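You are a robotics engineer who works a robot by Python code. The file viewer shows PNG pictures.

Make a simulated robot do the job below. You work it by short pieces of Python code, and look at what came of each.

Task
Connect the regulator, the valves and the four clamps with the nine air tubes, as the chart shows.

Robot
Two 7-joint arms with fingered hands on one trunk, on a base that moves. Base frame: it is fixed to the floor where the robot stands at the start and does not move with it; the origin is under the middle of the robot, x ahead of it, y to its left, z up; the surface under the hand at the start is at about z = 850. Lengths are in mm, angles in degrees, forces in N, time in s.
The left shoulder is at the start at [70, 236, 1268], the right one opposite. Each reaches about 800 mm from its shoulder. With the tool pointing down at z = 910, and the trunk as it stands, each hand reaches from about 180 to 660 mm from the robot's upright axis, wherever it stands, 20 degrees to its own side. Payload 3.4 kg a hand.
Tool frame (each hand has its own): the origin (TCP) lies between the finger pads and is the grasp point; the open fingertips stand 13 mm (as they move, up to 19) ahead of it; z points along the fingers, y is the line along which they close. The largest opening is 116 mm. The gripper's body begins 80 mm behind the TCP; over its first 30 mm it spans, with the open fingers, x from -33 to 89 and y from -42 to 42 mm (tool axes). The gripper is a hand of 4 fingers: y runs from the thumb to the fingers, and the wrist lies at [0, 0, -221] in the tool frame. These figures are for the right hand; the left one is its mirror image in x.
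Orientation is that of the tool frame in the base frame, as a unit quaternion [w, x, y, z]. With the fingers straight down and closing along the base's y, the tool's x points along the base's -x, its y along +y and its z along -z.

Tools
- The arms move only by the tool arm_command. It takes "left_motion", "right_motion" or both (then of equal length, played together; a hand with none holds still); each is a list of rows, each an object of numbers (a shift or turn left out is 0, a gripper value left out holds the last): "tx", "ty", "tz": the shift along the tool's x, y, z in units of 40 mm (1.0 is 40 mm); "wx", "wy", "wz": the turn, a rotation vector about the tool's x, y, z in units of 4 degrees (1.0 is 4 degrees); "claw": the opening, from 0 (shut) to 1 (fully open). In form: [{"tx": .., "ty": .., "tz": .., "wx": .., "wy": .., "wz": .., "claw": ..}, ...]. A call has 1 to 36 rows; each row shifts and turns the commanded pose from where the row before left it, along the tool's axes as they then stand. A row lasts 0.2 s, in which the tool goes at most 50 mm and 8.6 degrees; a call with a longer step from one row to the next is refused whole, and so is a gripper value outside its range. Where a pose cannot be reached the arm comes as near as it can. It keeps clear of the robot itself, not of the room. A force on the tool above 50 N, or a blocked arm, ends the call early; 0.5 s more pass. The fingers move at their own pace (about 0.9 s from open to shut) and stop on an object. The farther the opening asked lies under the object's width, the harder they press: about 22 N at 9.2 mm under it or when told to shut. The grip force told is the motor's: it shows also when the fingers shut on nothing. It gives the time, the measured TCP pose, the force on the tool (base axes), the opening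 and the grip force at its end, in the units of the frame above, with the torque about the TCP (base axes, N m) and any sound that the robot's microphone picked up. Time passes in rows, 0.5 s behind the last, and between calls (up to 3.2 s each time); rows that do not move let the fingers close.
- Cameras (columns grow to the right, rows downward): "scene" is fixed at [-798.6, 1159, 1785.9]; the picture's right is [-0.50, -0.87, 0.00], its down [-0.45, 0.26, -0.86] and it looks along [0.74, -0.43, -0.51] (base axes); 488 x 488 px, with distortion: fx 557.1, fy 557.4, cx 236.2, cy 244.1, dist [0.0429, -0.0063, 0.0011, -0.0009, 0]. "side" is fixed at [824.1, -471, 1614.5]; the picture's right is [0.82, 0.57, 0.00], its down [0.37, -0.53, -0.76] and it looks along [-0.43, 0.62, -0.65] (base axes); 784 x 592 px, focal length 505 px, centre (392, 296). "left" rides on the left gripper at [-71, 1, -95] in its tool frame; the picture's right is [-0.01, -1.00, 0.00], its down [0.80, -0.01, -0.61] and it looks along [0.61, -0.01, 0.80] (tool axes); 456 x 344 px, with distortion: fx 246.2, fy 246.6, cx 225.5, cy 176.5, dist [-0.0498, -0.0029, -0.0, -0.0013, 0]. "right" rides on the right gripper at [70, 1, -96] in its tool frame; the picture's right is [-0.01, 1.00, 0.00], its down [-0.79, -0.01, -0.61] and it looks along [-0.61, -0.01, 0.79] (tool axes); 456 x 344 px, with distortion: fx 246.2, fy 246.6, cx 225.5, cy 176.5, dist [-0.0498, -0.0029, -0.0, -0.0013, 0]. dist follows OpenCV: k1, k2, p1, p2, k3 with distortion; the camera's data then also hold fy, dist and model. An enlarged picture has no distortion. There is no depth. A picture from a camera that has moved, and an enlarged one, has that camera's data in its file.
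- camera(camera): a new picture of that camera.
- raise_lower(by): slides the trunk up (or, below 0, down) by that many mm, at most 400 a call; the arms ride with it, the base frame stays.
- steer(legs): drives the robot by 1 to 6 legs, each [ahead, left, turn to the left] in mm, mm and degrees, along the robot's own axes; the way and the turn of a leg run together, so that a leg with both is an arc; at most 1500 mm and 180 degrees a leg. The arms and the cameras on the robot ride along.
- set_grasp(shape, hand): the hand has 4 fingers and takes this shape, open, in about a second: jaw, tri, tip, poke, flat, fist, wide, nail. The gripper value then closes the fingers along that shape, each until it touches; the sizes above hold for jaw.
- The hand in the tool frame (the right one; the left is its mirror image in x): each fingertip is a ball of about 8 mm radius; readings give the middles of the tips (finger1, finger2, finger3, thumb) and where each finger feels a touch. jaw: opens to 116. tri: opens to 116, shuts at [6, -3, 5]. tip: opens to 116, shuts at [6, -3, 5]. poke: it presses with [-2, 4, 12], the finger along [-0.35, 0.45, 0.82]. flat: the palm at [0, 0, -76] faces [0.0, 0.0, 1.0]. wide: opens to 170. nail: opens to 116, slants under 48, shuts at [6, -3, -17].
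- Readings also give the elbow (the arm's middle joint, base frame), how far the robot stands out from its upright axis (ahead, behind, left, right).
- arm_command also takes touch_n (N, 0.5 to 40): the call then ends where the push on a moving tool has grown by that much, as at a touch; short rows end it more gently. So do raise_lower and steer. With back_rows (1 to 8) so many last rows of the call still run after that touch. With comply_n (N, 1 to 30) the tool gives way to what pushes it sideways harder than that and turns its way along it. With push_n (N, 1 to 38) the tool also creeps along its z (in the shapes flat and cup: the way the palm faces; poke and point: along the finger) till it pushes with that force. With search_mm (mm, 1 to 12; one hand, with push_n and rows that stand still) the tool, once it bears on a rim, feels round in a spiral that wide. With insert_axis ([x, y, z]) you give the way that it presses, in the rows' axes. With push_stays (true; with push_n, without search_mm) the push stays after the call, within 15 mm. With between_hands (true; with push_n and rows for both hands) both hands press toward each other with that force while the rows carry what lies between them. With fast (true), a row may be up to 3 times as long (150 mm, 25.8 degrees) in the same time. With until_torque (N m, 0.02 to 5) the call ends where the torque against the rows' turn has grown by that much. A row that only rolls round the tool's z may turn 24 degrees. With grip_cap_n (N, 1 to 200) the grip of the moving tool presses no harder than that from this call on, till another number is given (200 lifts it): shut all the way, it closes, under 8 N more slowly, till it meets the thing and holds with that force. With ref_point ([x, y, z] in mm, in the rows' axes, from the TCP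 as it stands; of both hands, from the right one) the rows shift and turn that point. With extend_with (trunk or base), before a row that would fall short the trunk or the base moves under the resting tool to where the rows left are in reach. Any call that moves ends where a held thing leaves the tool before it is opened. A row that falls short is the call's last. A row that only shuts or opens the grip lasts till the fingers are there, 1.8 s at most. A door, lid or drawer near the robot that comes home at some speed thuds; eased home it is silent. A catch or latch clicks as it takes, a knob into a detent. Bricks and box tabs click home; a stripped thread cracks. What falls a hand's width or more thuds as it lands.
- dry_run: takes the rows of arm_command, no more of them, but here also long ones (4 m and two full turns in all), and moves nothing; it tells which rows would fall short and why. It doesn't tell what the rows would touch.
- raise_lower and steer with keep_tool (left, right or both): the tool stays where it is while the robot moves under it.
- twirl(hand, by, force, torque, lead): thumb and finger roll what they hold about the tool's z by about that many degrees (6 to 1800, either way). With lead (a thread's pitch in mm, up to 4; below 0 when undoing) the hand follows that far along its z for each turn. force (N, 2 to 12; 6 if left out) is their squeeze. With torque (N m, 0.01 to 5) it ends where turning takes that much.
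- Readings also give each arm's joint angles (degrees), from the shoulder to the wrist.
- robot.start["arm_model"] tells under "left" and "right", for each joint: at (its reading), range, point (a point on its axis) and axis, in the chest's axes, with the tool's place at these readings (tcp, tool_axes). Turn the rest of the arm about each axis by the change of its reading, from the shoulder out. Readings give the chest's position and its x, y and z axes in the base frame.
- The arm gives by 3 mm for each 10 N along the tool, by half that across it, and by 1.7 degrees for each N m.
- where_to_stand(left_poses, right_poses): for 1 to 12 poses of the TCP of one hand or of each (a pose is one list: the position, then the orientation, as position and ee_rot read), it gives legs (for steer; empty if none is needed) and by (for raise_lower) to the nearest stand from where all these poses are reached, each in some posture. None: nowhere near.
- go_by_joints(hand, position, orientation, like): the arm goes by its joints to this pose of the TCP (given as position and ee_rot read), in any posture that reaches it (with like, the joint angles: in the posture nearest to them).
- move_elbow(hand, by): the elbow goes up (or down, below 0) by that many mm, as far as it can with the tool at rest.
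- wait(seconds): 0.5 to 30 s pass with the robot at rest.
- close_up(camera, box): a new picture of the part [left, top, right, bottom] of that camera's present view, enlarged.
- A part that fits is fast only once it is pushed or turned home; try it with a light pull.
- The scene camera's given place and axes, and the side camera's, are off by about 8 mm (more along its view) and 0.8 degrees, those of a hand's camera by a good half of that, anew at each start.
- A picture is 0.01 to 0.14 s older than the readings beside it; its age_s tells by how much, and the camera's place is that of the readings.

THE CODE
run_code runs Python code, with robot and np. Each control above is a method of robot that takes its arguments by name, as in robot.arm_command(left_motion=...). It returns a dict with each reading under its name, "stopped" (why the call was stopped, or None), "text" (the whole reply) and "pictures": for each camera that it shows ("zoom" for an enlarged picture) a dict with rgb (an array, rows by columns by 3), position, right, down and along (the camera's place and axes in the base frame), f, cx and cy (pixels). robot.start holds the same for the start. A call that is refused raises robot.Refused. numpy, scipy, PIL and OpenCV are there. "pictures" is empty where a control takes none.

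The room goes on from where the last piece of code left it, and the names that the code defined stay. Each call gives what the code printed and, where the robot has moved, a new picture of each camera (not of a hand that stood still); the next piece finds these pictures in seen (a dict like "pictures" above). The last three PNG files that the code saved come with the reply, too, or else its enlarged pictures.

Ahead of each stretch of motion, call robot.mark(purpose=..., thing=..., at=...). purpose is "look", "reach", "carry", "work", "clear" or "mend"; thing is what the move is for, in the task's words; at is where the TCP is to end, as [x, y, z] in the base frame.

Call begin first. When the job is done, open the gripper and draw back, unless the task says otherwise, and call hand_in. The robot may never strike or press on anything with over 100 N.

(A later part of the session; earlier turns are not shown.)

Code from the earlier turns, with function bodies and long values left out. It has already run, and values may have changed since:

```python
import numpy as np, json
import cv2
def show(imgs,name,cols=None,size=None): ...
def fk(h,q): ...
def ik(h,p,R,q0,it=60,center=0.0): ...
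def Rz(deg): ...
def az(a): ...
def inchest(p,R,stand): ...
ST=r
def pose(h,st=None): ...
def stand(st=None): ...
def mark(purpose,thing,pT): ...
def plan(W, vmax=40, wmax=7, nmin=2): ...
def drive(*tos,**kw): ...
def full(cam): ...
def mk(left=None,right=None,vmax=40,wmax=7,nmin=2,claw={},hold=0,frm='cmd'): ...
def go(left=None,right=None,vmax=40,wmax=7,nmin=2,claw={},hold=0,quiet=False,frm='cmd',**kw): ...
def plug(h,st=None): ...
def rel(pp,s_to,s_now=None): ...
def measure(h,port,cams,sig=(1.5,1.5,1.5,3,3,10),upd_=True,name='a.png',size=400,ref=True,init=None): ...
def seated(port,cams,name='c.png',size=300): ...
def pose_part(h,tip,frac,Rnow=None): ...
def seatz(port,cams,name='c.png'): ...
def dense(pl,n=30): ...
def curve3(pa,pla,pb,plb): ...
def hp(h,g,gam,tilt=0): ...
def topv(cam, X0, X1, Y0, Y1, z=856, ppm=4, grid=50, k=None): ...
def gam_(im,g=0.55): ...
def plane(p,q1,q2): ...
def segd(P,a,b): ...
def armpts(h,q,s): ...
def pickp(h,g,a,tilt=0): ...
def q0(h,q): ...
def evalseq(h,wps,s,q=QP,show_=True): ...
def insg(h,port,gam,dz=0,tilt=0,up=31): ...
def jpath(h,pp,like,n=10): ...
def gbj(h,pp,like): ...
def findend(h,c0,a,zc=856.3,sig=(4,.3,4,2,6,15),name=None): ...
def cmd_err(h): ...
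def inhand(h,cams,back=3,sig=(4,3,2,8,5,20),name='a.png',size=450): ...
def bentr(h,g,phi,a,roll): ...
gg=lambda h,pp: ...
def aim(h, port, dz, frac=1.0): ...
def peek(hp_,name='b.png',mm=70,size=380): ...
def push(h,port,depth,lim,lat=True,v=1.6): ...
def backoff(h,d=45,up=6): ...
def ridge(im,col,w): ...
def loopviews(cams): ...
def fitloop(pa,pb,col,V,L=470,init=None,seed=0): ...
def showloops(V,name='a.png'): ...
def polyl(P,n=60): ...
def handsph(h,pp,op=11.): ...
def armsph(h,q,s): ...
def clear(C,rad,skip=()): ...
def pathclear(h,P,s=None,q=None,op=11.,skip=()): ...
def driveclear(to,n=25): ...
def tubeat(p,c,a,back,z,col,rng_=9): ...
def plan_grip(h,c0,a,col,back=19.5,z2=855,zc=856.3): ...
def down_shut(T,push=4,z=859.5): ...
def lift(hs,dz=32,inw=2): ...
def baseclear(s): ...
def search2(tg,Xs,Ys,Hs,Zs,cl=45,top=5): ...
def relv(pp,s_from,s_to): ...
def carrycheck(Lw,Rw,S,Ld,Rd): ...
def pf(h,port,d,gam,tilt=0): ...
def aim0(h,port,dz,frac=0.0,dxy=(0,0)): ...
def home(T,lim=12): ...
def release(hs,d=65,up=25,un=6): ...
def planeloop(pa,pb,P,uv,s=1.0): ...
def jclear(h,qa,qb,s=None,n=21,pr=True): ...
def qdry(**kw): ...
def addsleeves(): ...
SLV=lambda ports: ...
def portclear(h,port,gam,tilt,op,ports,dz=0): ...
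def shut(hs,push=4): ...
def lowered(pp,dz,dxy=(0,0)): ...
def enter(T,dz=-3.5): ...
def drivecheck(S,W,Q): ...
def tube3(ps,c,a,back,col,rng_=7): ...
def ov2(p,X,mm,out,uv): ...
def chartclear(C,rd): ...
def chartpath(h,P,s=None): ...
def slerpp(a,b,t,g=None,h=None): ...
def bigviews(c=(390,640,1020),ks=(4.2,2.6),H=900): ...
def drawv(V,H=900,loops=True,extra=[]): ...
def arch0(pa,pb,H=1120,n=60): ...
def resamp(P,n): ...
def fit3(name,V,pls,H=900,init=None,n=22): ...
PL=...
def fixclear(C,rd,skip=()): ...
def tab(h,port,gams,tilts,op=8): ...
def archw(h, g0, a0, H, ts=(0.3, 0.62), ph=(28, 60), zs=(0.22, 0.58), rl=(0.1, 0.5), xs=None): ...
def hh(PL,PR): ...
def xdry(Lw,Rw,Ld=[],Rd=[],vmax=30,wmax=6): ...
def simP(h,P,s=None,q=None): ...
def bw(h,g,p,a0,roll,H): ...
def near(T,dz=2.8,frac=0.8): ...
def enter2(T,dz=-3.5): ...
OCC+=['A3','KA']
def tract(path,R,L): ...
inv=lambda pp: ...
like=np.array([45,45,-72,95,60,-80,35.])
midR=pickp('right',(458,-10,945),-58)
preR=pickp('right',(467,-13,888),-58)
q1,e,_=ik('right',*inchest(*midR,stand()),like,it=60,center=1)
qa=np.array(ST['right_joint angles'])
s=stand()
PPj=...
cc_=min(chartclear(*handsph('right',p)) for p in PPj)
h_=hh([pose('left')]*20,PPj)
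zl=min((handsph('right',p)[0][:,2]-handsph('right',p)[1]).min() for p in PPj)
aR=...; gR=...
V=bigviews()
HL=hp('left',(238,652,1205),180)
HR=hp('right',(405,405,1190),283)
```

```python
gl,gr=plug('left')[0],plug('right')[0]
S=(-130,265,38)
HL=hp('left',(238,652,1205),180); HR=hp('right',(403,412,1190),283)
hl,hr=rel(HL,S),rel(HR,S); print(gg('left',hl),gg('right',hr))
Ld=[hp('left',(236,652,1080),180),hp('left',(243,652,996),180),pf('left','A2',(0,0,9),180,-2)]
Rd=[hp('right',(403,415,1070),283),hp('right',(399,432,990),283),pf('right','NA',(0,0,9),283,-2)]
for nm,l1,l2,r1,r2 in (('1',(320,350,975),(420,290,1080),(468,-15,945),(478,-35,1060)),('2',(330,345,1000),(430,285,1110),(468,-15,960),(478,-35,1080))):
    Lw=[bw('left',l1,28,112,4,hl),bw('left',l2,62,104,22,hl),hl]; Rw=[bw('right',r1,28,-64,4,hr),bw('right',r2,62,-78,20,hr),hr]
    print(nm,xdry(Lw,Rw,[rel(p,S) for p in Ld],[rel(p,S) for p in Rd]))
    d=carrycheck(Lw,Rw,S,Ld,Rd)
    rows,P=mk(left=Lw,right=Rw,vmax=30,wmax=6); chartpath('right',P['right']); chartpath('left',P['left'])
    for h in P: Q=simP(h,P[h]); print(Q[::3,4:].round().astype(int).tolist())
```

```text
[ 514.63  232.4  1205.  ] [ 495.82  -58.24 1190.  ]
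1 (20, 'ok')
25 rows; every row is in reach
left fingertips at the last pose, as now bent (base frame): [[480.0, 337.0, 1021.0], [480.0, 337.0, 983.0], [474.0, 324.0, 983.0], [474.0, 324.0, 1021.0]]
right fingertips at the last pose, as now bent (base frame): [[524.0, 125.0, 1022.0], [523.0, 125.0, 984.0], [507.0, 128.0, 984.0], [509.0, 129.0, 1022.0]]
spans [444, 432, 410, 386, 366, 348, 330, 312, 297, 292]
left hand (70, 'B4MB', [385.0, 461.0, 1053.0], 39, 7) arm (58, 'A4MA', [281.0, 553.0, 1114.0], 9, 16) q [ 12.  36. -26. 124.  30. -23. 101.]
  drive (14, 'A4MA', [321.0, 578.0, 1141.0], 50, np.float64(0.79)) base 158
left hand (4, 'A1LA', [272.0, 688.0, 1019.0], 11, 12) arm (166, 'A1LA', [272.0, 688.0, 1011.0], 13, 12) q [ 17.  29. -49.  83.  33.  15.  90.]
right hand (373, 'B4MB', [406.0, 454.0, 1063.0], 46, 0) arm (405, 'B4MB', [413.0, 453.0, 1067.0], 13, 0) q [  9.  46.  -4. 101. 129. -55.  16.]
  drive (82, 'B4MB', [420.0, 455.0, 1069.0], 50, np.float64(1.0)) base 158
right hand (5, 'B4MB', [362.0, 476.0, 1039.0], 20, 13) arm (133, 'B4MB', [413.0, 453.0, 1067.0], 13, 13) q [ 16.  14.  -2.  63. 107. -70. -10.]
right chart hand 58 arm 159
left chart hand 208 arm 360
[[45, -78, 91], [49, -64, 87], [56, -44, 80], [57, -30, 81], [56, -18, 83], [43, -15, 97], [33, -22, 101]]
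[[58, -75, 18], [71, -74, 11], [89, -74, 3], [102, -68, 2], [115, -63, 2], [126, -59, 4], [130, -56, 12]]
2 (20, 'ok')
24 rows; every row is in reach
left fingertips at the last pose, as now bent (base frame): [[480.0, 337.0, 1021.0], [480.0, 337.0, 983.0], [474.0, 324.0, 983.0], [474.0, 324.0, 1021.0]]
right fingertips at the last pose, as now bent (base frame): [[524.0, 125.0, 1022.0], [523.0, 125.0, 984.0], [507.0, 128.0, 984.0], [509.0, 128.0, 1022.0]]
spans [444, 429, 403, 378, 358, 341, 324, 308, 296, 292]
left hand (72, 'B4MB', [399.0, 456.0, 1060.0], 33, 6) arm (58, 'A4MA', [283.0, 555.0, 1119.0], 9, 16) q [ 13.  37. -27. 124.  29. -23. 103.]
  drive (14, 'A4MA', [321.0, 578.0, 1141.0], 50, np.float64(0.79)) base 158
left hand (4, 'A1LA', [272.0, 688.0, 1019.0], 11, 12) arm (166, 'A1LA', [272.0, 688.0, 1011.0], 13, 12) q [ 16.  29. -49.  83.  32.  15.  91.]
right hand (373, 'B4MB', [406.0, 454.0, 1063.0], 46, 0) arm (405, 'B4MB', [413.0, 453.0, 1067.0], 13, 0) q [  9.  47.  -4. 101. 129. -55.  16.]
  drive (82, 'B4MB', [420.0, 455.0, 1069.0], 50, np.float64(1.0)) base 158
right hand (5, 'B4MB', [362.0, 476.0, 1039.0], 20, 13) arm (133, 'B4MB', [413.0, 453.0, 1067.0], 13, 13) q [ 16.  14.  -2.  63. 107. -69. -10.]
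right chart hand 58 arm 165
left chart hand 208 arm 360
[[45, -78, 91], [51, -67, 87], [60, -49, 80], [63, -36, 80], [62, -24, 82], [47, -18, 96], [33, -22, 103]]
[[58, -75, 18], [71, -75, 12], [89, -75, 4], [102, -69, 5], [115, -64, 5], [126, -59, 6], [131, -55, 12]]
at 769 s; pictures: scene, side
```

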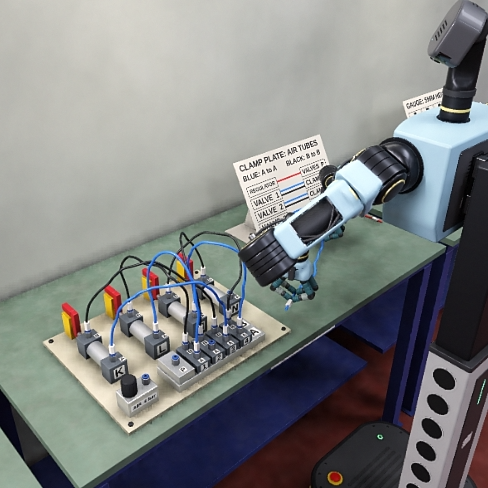

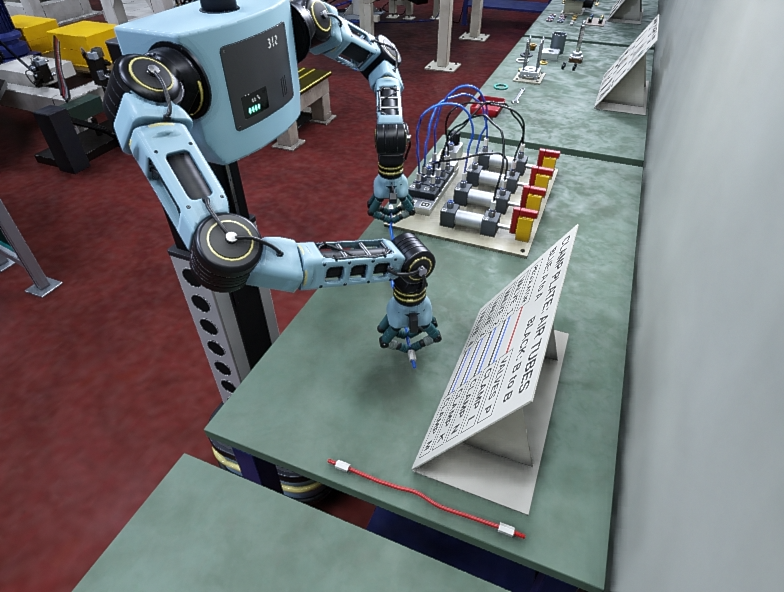

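```python
HL=hp('left',(238,652,1212),180); hl=rel(HL,S)
Lw=[bw('left',(320,350,975),28,112,4,hl),bw('left',(420,290,1085),62,104,22,hl),hl]; Rw=[bw('right',(468,-15,945),28,-64,4,hr),bw('right',(478,-35,1060),62,-78,20,hr),hr]
x=xdry(Lw,Rw,[rel(p,S) for p in Ld],[rel(p,S) for p in Rd]); print(x)
if x[1]=='ok':
    mark('carry','blue tube to valve 2 A and clamp N A',Ld[-1][0])
    r=go(left=Lw,right=Rw,vmax=30,wmax=6)
    driveclear(S)
```

```text
(20, 'ok')
t 777.6 stand [ -13.9  156.    -0.2 1341.3] stopped: None []
  left g [ 515.6  231.2 1211.9] f [-0.004, -0.001, -1.0] u [ 0.79 -0.62 -0.  ] F [ 0.1  0.4 -0.4] T [ 0.    0.   -0.03] w 0.1 11.0 q [ 14.  40. -28. 126.  26. -24. 109.]
  right g [ 497.2  -60.4 1189.2] f [0.001, -0.001, -1.0] u [ 0.43  0.9  -0.  ] F [ 0.5 -0.7 -0.6] T [ 0.01  0.01 -0.03] w 0.0 10.0 q [ 10.  57. -13. 102. 142. -48.   8.]
drive left (46, 'A4MA', [298.0, 563.0, 1133.0], 48, np.float64(0.67))
drive right (115, 'B4MB', [427.0, 458.0, 1071.0], 9, np.float64(1.0))
at 778 s; pictures: scene, right, left, side
```

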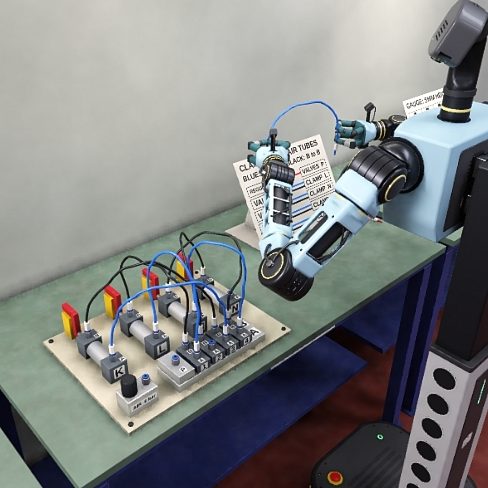

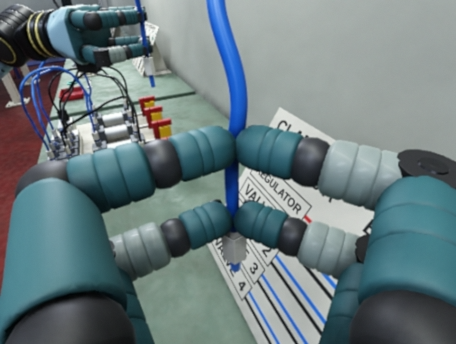

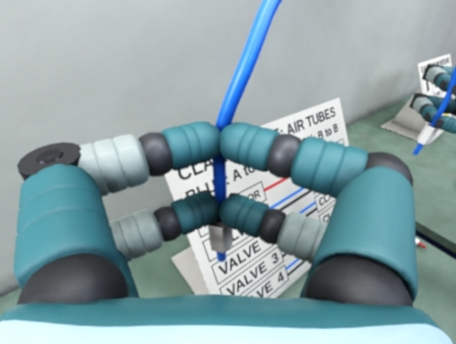

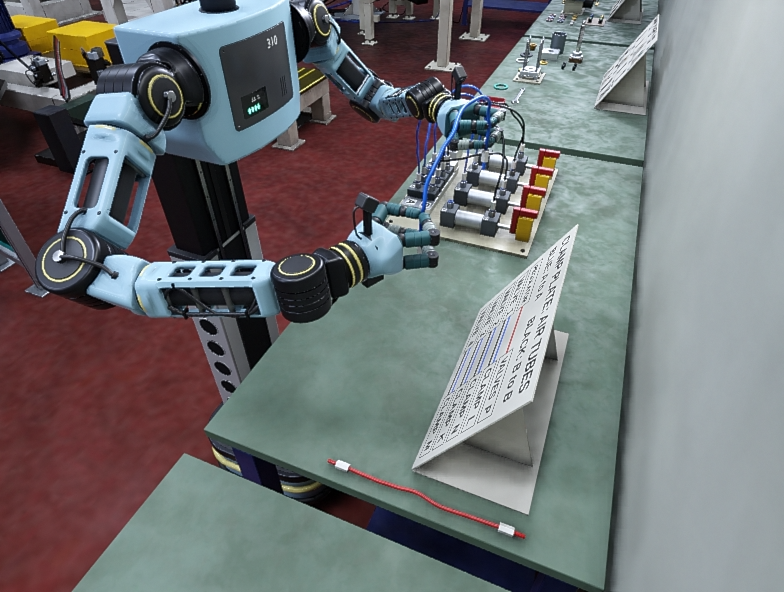

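```python
drive(S)
Ld=[hp('left',(236,652,1080),180),hp('left',(243,652,996),180),pf('left','A2',(0,0,8),180,-2)]
Rd=[hp('right',(403,415,1065),283),hp('right',(399,432,986),283),pf('right','NA',(0,0,8),283,-3)]
x=xdry(Ld,Rd,vmax=22,wmax=5); print(x)
for h,D in (('left',Ld),('right',Rd)): P_=plan({h:[pose(h)]+D},22,5)[h]; pathclear(h,P_,op=0); print([clear(*handsph(h,p,0))[0] for p in P_],min(fixclear(*handsph(h,p,0)) for p in P_), min(gg(h,p)[2] for p in P_))
```

```text
t 781.2 stand [-130.5  262.3   37.7 1341.4] stopped: None ['right_touch: [-, [-24.4, 2.8, -15.3], -, -]']
  left g [ 235.4  653.8 1211.5] f [-0.003, -0.004, -1.0] u [ 1. -0. -0.] F [-0.2 -0.7 -0.3] T [ 0.02 -0.02  0.02] w 0.1 12.3 q [ 14.  40. -28. 126.  26. -23. 109.]
  right g [ 402.3  411.6 1188.9] f [0.002, -0.0, -1.0] u [-0.22  0.97 -0.  ] F [-0.4 -0.3  0.6] T [-0.02  0.05  0.01] w 0.0 10.2 q [ 10.  57. -13. 102. 142. -48.   8.]
(15, 'ok')
left hand (4, 'A1LA', [272.0, 688.0, 1019.0], 11, 14) arm (166, 'A1LA', [272.0, 688.0, 1011.0], 13, 14) q [ 16.  29. -48.  82.  30.  15.  93.]
[104, 99, 88, 73, 57, 44, 34, 29, 27, 27, 25, 25, 19, 9, 4] (26, 'A1', 30) 981.899444416901
right hand (7, 'B4MB', [362.0, 476.0, 1039.0], 20, 14) arm (135, 'B4MB', [413.0, 453.0, 1067.0], 13, 14) q [ 17.  14.  -4.  60. 109. -70. -12.]
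[116, 109, 93, 74, 56, 40, 29, 28, 25, 24, 32, 25, 16, 11, 7] (45, 'NB', 14) 983.3136711085716
at 781 s; pictures: scene, right, left, side
```

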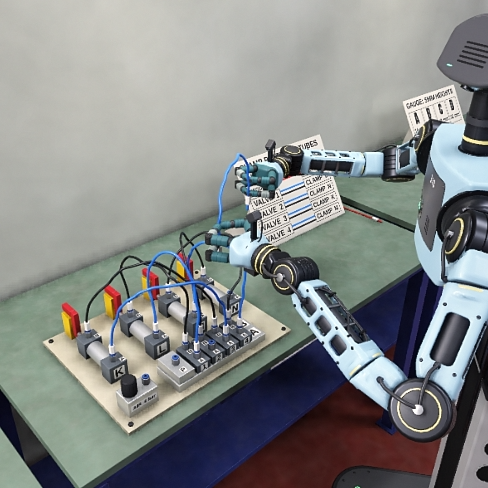

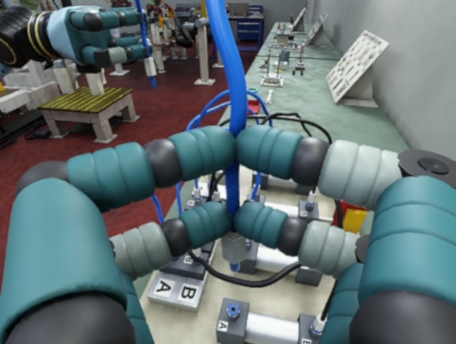

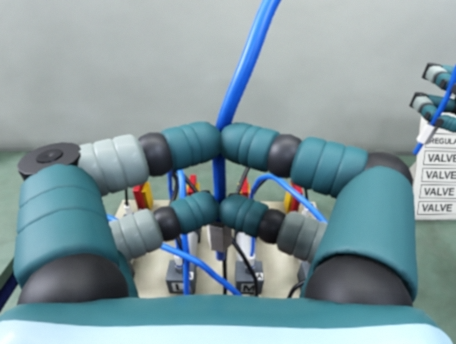

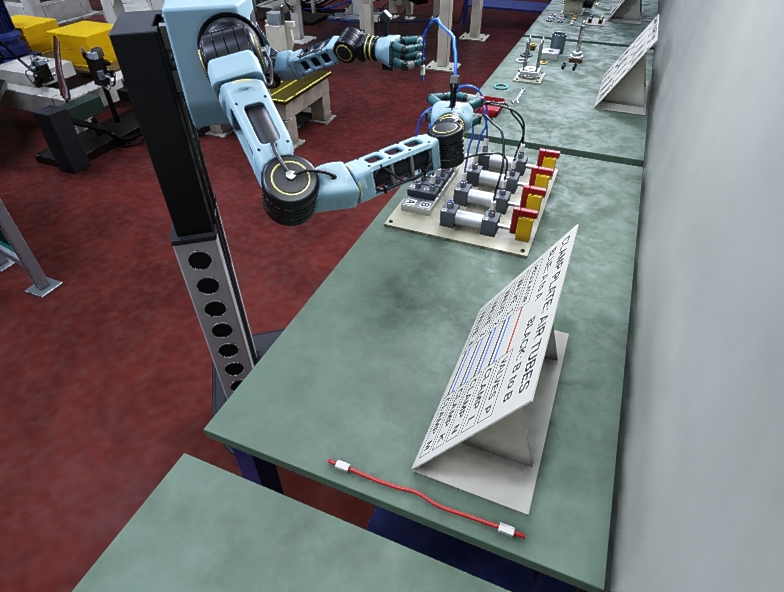

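```python
r=go(left=Ld,right=Rd,vmax=20,wmax=5)
full('side'); full('scene')
measure('left','A2',('left','side'),name='a.png')
measure('right','NA',('right','scene','left'),name='b.png')
V=bigviews(); show([cv2.resize(P['rgb'],None,fx=650/P['rgb'].shape[0],fy=650/P['rgb'].shape[0],interpolation=cv2.INTER_CUBIC) for c,P in V],'c.png')
```

```text
t 788.5 stand [-130.5  262.3   37.7 1341.8] stopped: None []
  left g [268.8 654.4 980.8] f [-0.01, -0.002, -1.0] u [ 1.   -0.   -0.01] F [ 0.6 -0.5 -0.2] T [ 0.01 -0.03  0.  ] w 0.1 14.0 q [ 13.  28. -44.  83.  20.  14. 100.]
  right g [389.5 484.5 982.1] f [-0.022, -0.012, -1.0] u [-0.23  0.97 -0.01] F [-0.2  0.3  0.2] T [ 0.03  0.01 -0.01] w 0.0 9.7 q [ 19.  28. -26.  62. 134. -59. -19.]
  left port offset [ 0.76 -0.84] 1.06
  side port offset [-0.02  0.02] 1.02
 tip-port [1.2 3.1 7.8] f [0.033, -0.032, -0.999] in hand [array([ 39.49,   2.1 , -13.17]), array([ 1.  , -0.03,  0.04])]
  right port offset [2.02 1.12] 1.06
  scene port offset [ 0.23 -0.07] 0.63
  left port offset [-2.78  2.78] 0.09
 tip-port [-1.9  0.6  8.2] f [-0.079, 0.023, -0.997] in hand [array([-37.73,   0.46, -12.43]), array([-1.  , -0.05,  0.05])]
at 795 s; pictures: scene, right, left, side, a.png, b.png, c.png
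```

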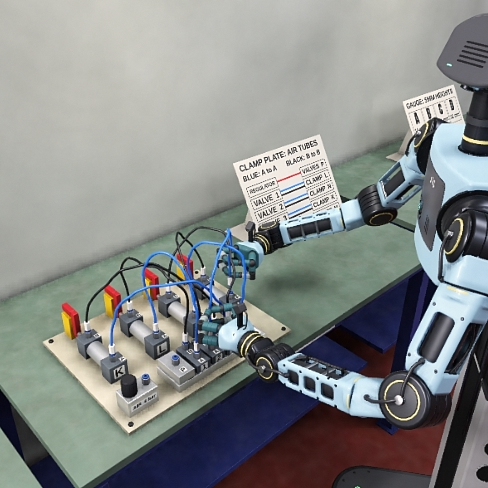

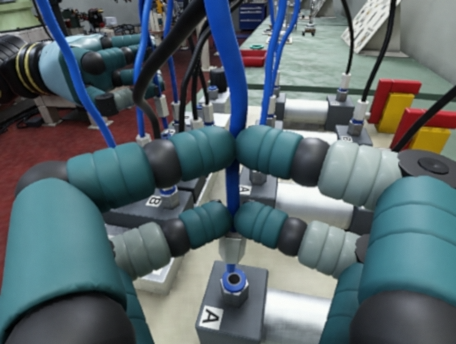

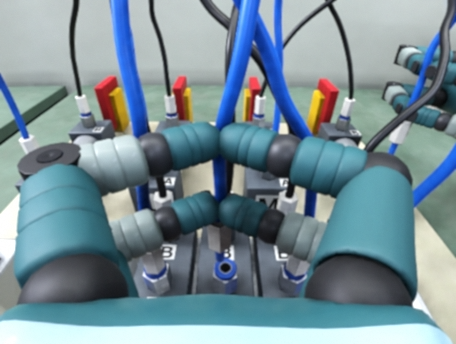

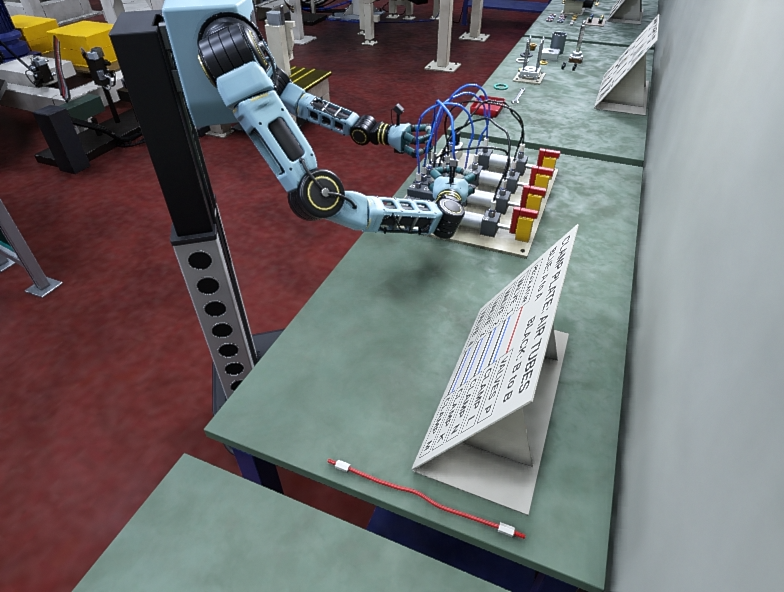

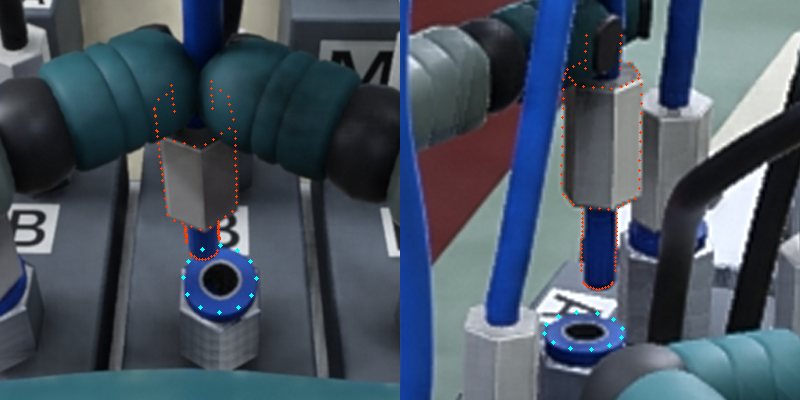

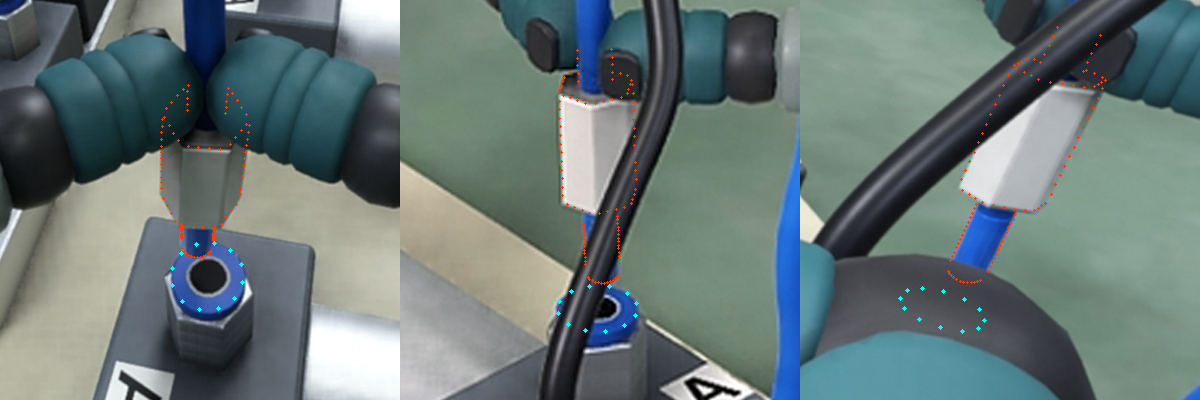

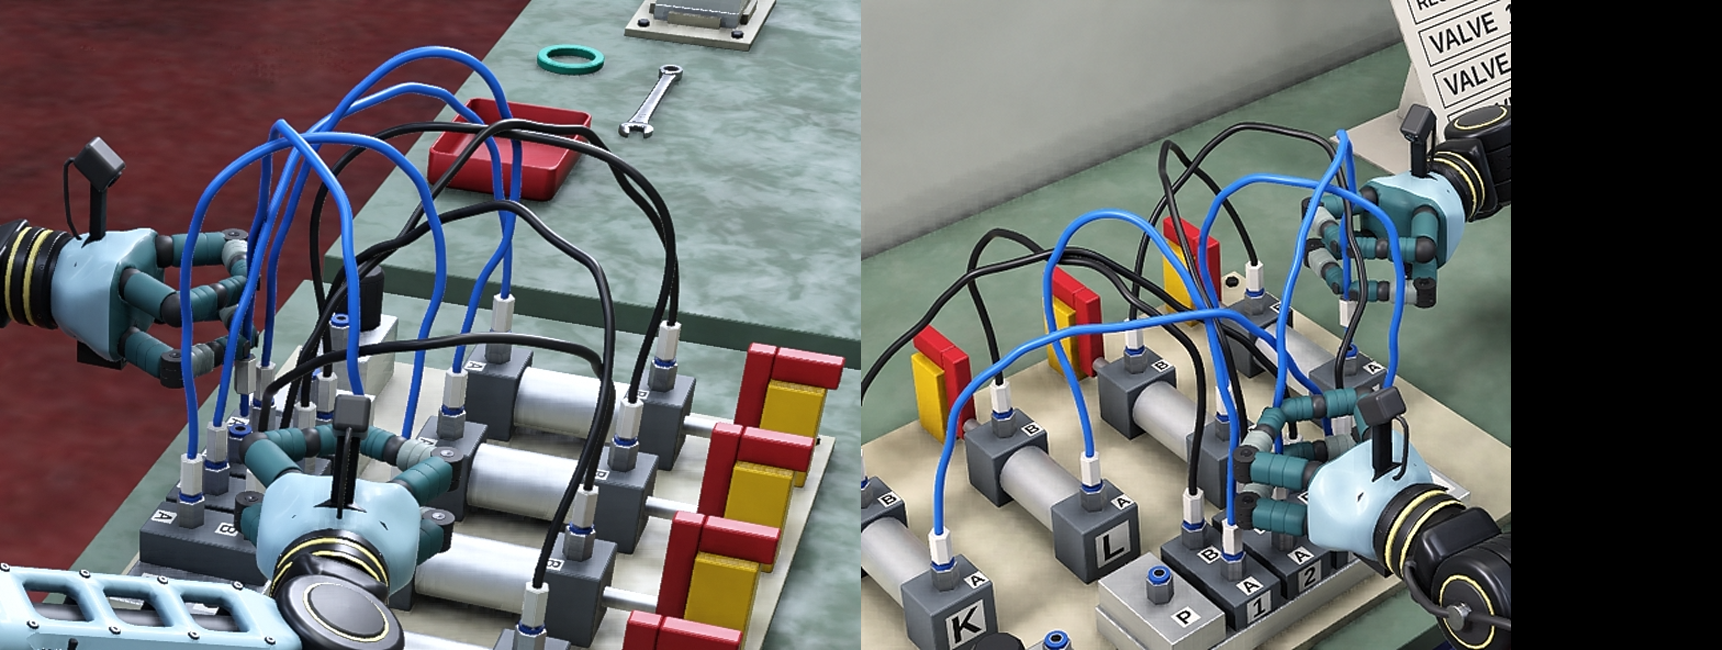

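```python
measure('right','NA',('right','scene'),name='b.png',sig=(1,1,1,2,2,10))
mark('work','push the blue tube into valve 2 A and clamp N A',pose('left')[0]+[0,0,-25])
near({'left':'A2','right':'NA'},dz=3.0,frac=0.6)
full('scene')
measure('left','A2',('left','side'),name='a.png',sig=(1,1,1,1.5,1.5,10))
measure('right','NA',('right','scene'),name='b.png',sig=(1,1,1,1.5,1.5,10))
print(cmd_err('left'),cmd_err('right'))
```

```text
right port offset [2.05 1.05] 1.05
  scene port offset [-0.02 -0.2 ] 0.64
 tip-port [-2.   0.5  8.2] f [-0.083, 0.022, -0.996] in hand [array([-37.78,   0.48, -12.47]), array([-1.  , -0.05,  0.05])]
t 800.6 stand [-130.5  262.3   37.7 1341.8] stopped: None ['right_touch: [-, [-24.1, 3.9, -15.3], -, -]']
  left g [267.8 650.4 974.7] f [-0.025, 0.018, -1.0] u [ 1.    0.   -0.02] F [ 0.3 -0.6  0. ] T [-0.02  0.    0.  ] w 0.1 19.6 q [ 13.  27. -44.  84.  19.  13.  98.]
  right g [390.2 484.4 978.7] f [0.027, -0.025, -0.999] u [-0.23  0.97 -0.03] F [ 0.5 -0.3 -0.1] T [-0.02  0.05  0.  ] w 0.0 10.4 q [ 19.  28. -26.  62. 133. -59. -20.]
  left port offset [-0.97 -0.11] 1.05
  side port offset [ 0.14 -0.08] 1.08
 tip-port [0.3 0.2 2.7] f [0.023, -0.02, -1.0] in hand [array([ 38.5 ,   2.44, -12.46]), array([ 1.  , -0.04,  0.05])]
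  right port offset [0.31 0.58] 1.02
  scene port offset [-0.02 -0.17] 0.64
 tip-port [-0.2  0.4  3.6] f [-0.032, 0.031, -0.999] in hand [array([-38.77,  -0.66, -12.17]), array([-1.  , -0.04,  0.07])]
[ 0.44 -0.36  1.15] [-1.08  1.03 -1.46]
at 807 s; pictures: scene, right, left, side, a.png, b.png
```

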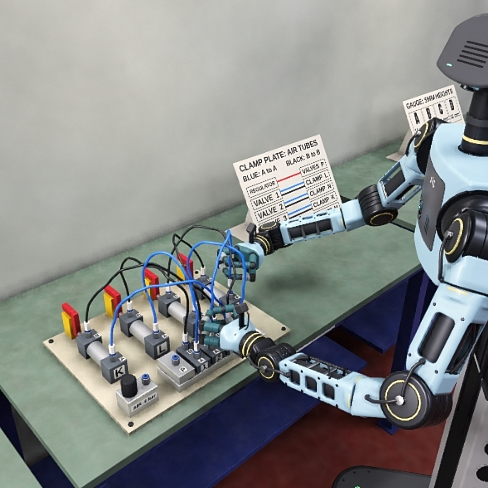

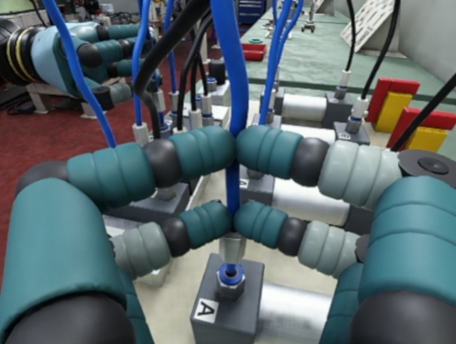

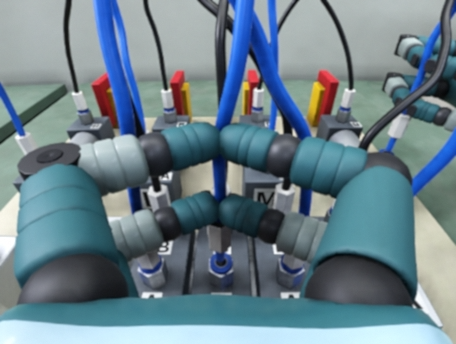

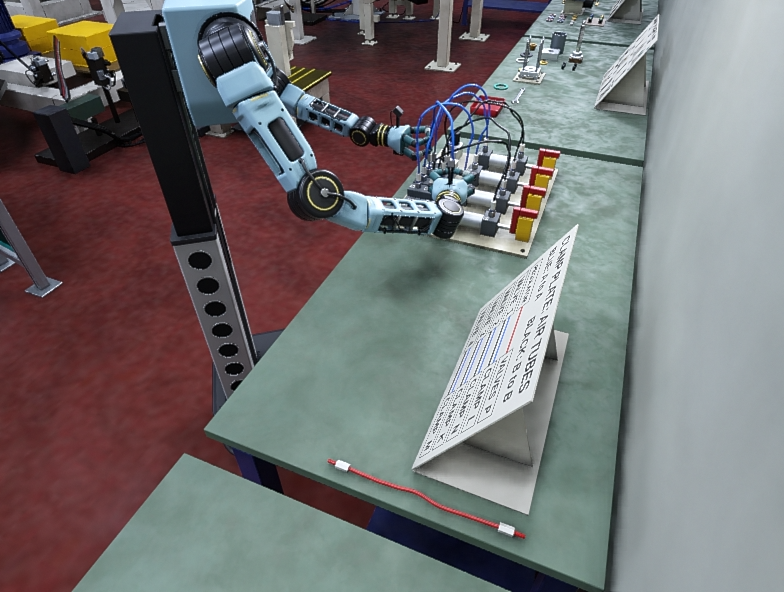

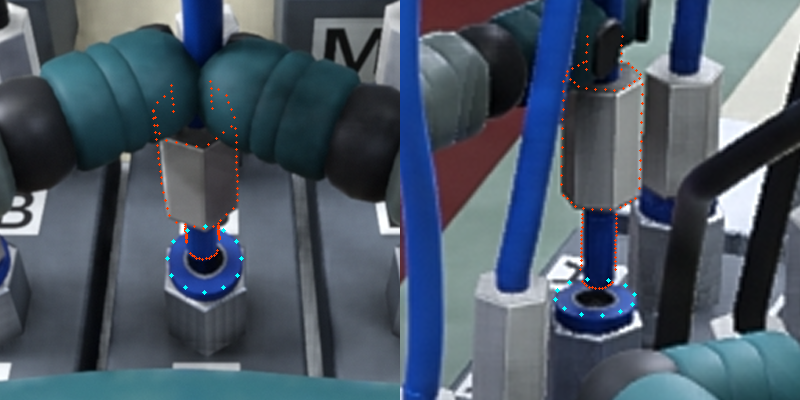

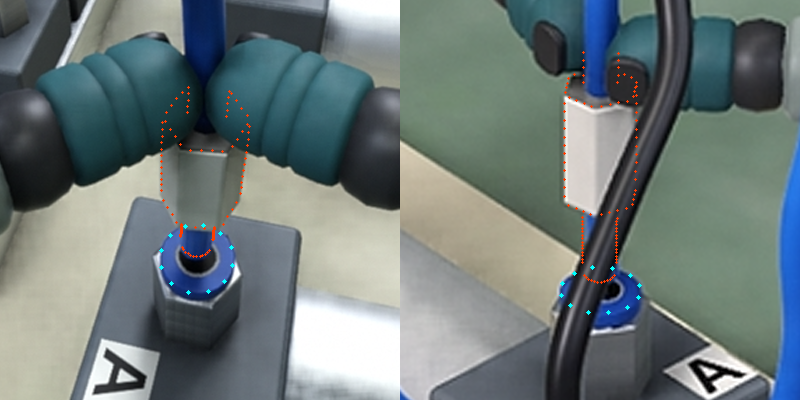

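```python
enter2({'left':'A2','right':'NA'})
full('side');full('scene')
peek([('left','A2',('left','side')),('right','NA',('right','scene'))],size=400)
```

```text
t 812.1 stand [-130.5  262.3   37.7 1342.6] stopped: None ['right_touch: [-, [-24.5, 3.3, -15.3], -, -]']
  left g [268.5 650.6 971.1] f [-0.025, 0.019, -1.0] u [ 1.   -0.   -0.02] F [-0.6  0.5  0.1] T [0.   0.01 0.  ] w 0.1 12.5 q [ 13.  27. -45.  82.  19.  14.  98.]
  right g [389.6 484.1 971.9] f [0.027, -0.025, -0.999] u [-0.22  0.97 -0.03] F [ 0.5 -1.   2.9] T [ 0.    0.01 -0.01] w 0.0 9.5 q [ 20.  27. -26.  60. 133. -60. -22.]
{'left': array([ 1.1,  0.3, -0.9]), 'right': array([-0.8,  0.1, -3.2])}
at 812 s; pictures: scene, right, left, side, b.png
```

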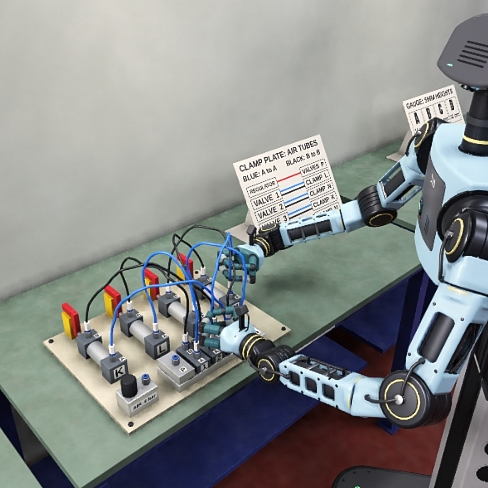

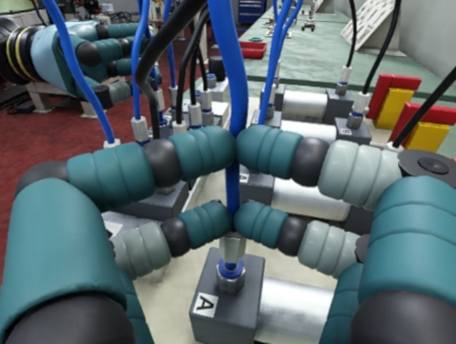

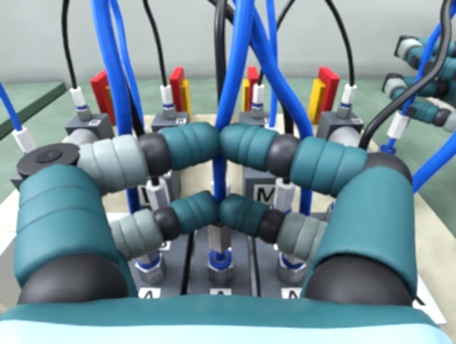

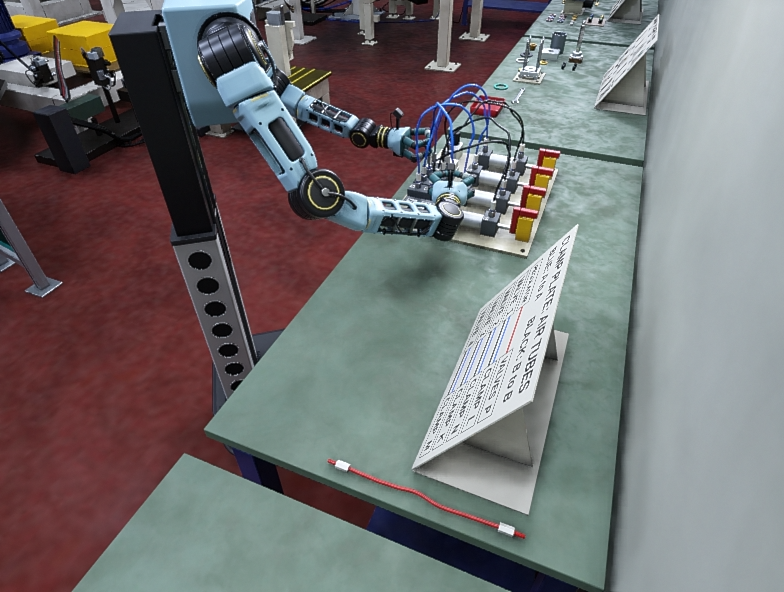

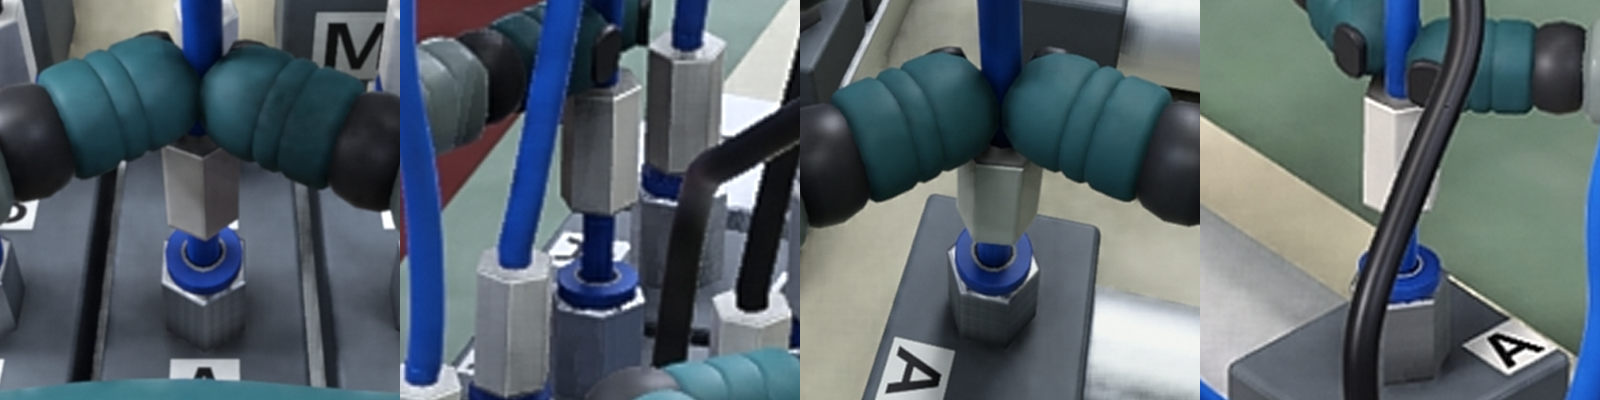

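```python
r=home({'left':17.5,'right':15.5},15)
full('side');full('scene')
peek([('left','A2',('left','side')),('right','NA',('right','scene'))],size=400)
```

```text
t 815.1 stand [-130.5  262.3   37.7 1341.8] stopped: None ['left_touch: [-, [23.2, 3.6, -14.0], [20.7, -0.6, -15.3], -]', 'right_touch: [-, [-23.0, 2.9, -14.6], [-22.3, -2.7, -16.2], -]', 'heard: snap, snap']
  left g [266.9 650.6 955.8] f [-0.023, 0.021, -1.0] u [ 1.   -0.   -0.02] F [ 0.6  1.1 11.1] T [0.05 0.06 0.  ] w 0.1 22.5 q [ 14.  26. -46.  78.  19.  17.  99.]
  right g [388.9 483.8 957.9] f [0.028, -0.024, -0.999] u [-0.22  0.97 -0.03] F [-0.7 -0.4  9.1] T [-0.11 -0.04  0.01] w 0.0 21.7 q [ 21.  25. -26.  55. 133. -62. -24.]
at 815 s; pictures: scene, right, left, side, b.png
```

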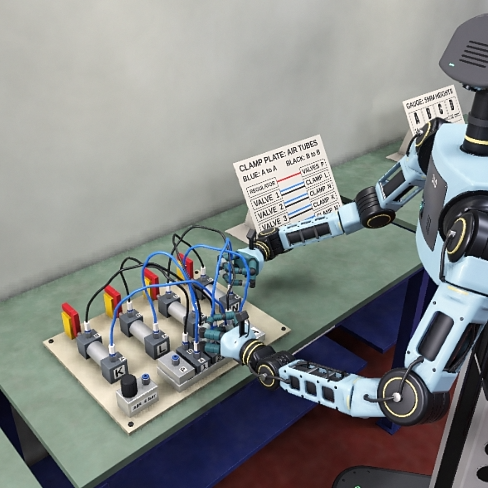

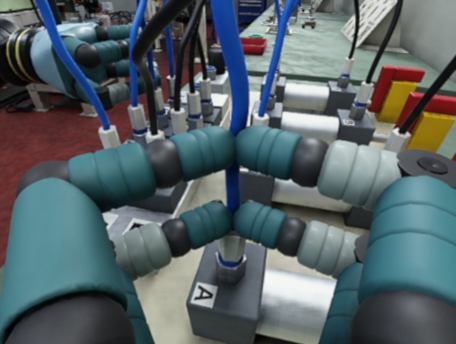

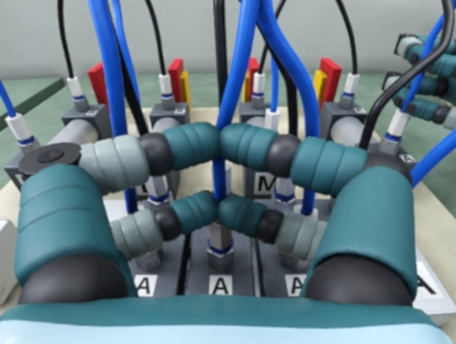

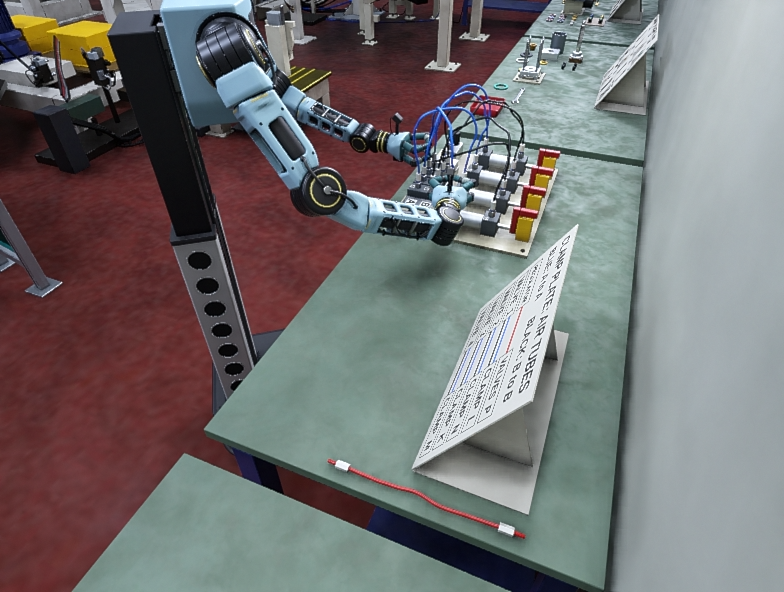

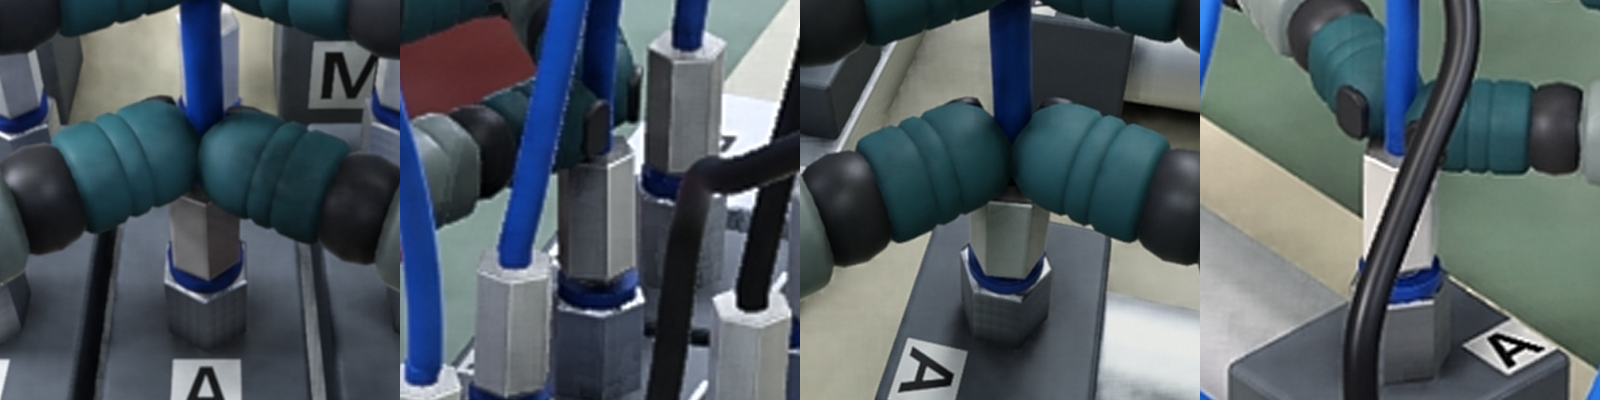

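```python
home({'left':2.6,'right':3.8})
OCC+=['A2','NA']
full('side'); show([topv('side',150,780,-420,-100,856,1.8,50)],'a.png')
tab('left','G',(110,125,140,155,170,185,200),(0,8,15))
tab('right','P',(130,140,150,160,170),(0,8))
```

```text
t 816.5 stand [-130.5  262.3   37.7 1342.4] stopped: None ['left_touch: [-, [22.6, 3.7, -13.8], [22.0, 0.4, -15.2], -]', 'right_touch: [-, [-21.5, 2.8, -14.8], [-23.1, -4.1, -16.6], -]']
  left g [266.7 650.2 955.3] f [-0.023, 0.023, -0.999] u [ 1.   -0.   -0.02] F [ 0.9 -0.1 12.3] T [ 0.03  0.17 -0.02] w 0.1 22.6 q [ 14.  25. -46.  77.  19.  18.  99.]
  right g [389.9 484.5 958.7] f [0.03, -0.022, -0.999] u [-0.22  0.97 -0.03] F [-0.4  0.2 15.2] T [-0.22 -0.06  0.  ] w 0.0 22.1 q [ 22.  24. -26.  54. 133. -62. -25.]
G 110 (0, (4, 'knob', 35), (58, 'A3KA')) (8, (11, 'knob', 34), (53, 'A3KA')) (15, (15, 'knob', 29), (49, 'A3KA'))
G 125 (0, (3, 'knob', 34), (74, 'A3KA')) (8, (8, 'knob', 29), (69, 'A3KA')) (15, (9, 'knob', 29), (64, 'A3KA'))
G 140 (0, (3, 'knob', 33), (84, 'A3KA')) (8, (6, 'knob', 29), (79, 'A3KA')) (15, (8, 'knob', 28), (75, 'A3KA'))
G 155 (0, (3, 'knob', 33), (87, 'A3KA')) (8, (6, 'knob', 28), (82, 'A3KA')) (15, (7, 'knob', 28), (78, 'A3KA'))
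G 170 (0, (4, 'knob', 31), (75, 'A1LA')) (8, (6, 'knob', 28), (75, 'A1LA')) (15, (7, 'knob', 28), (76, 'A1LA'))
G 185 (0, (4, 'knob', 30), (63, 'A1LA')) (8, (6, 'knob', 29), (64, 'A1LA')) (15, (7, 'knob', 28), (64, 'A1LA'))
G 200 (0, (8, 'knob', 28), (58, 'A1LA')) (8, (8, 'knob', 28), (59, 'A1LA')) (15, (9, 'knob', 28), (60, 'A1LA'))
P 130 (0, (20, 'G', 36), (30, 'A1LA')) (8, (25, 'A1', 10), (30, 'A1LA'))
P 140 (0, (20, 'A1', 11), (25, 'A1LA')) (8, (20, 'A1', 11), (25, 'A1LA'))
P 150 (0, (14, 'A1', 11), (19, 'A1LA')) (8, (15, 'A1', 11), (19, 'A1LA'))
P 160 (0, (7, 'A1', 12), (11, 'A1LA')) (8, (8, 'A1', 12), (12, 'A1LA'))
P 170 (0, (1, 'A1', 12), (4, 'A1LA')) (8, (2, 'A1', 12), (3, 'A1LA'))
at 816 s; pictures: scene, right, side, a.png
```

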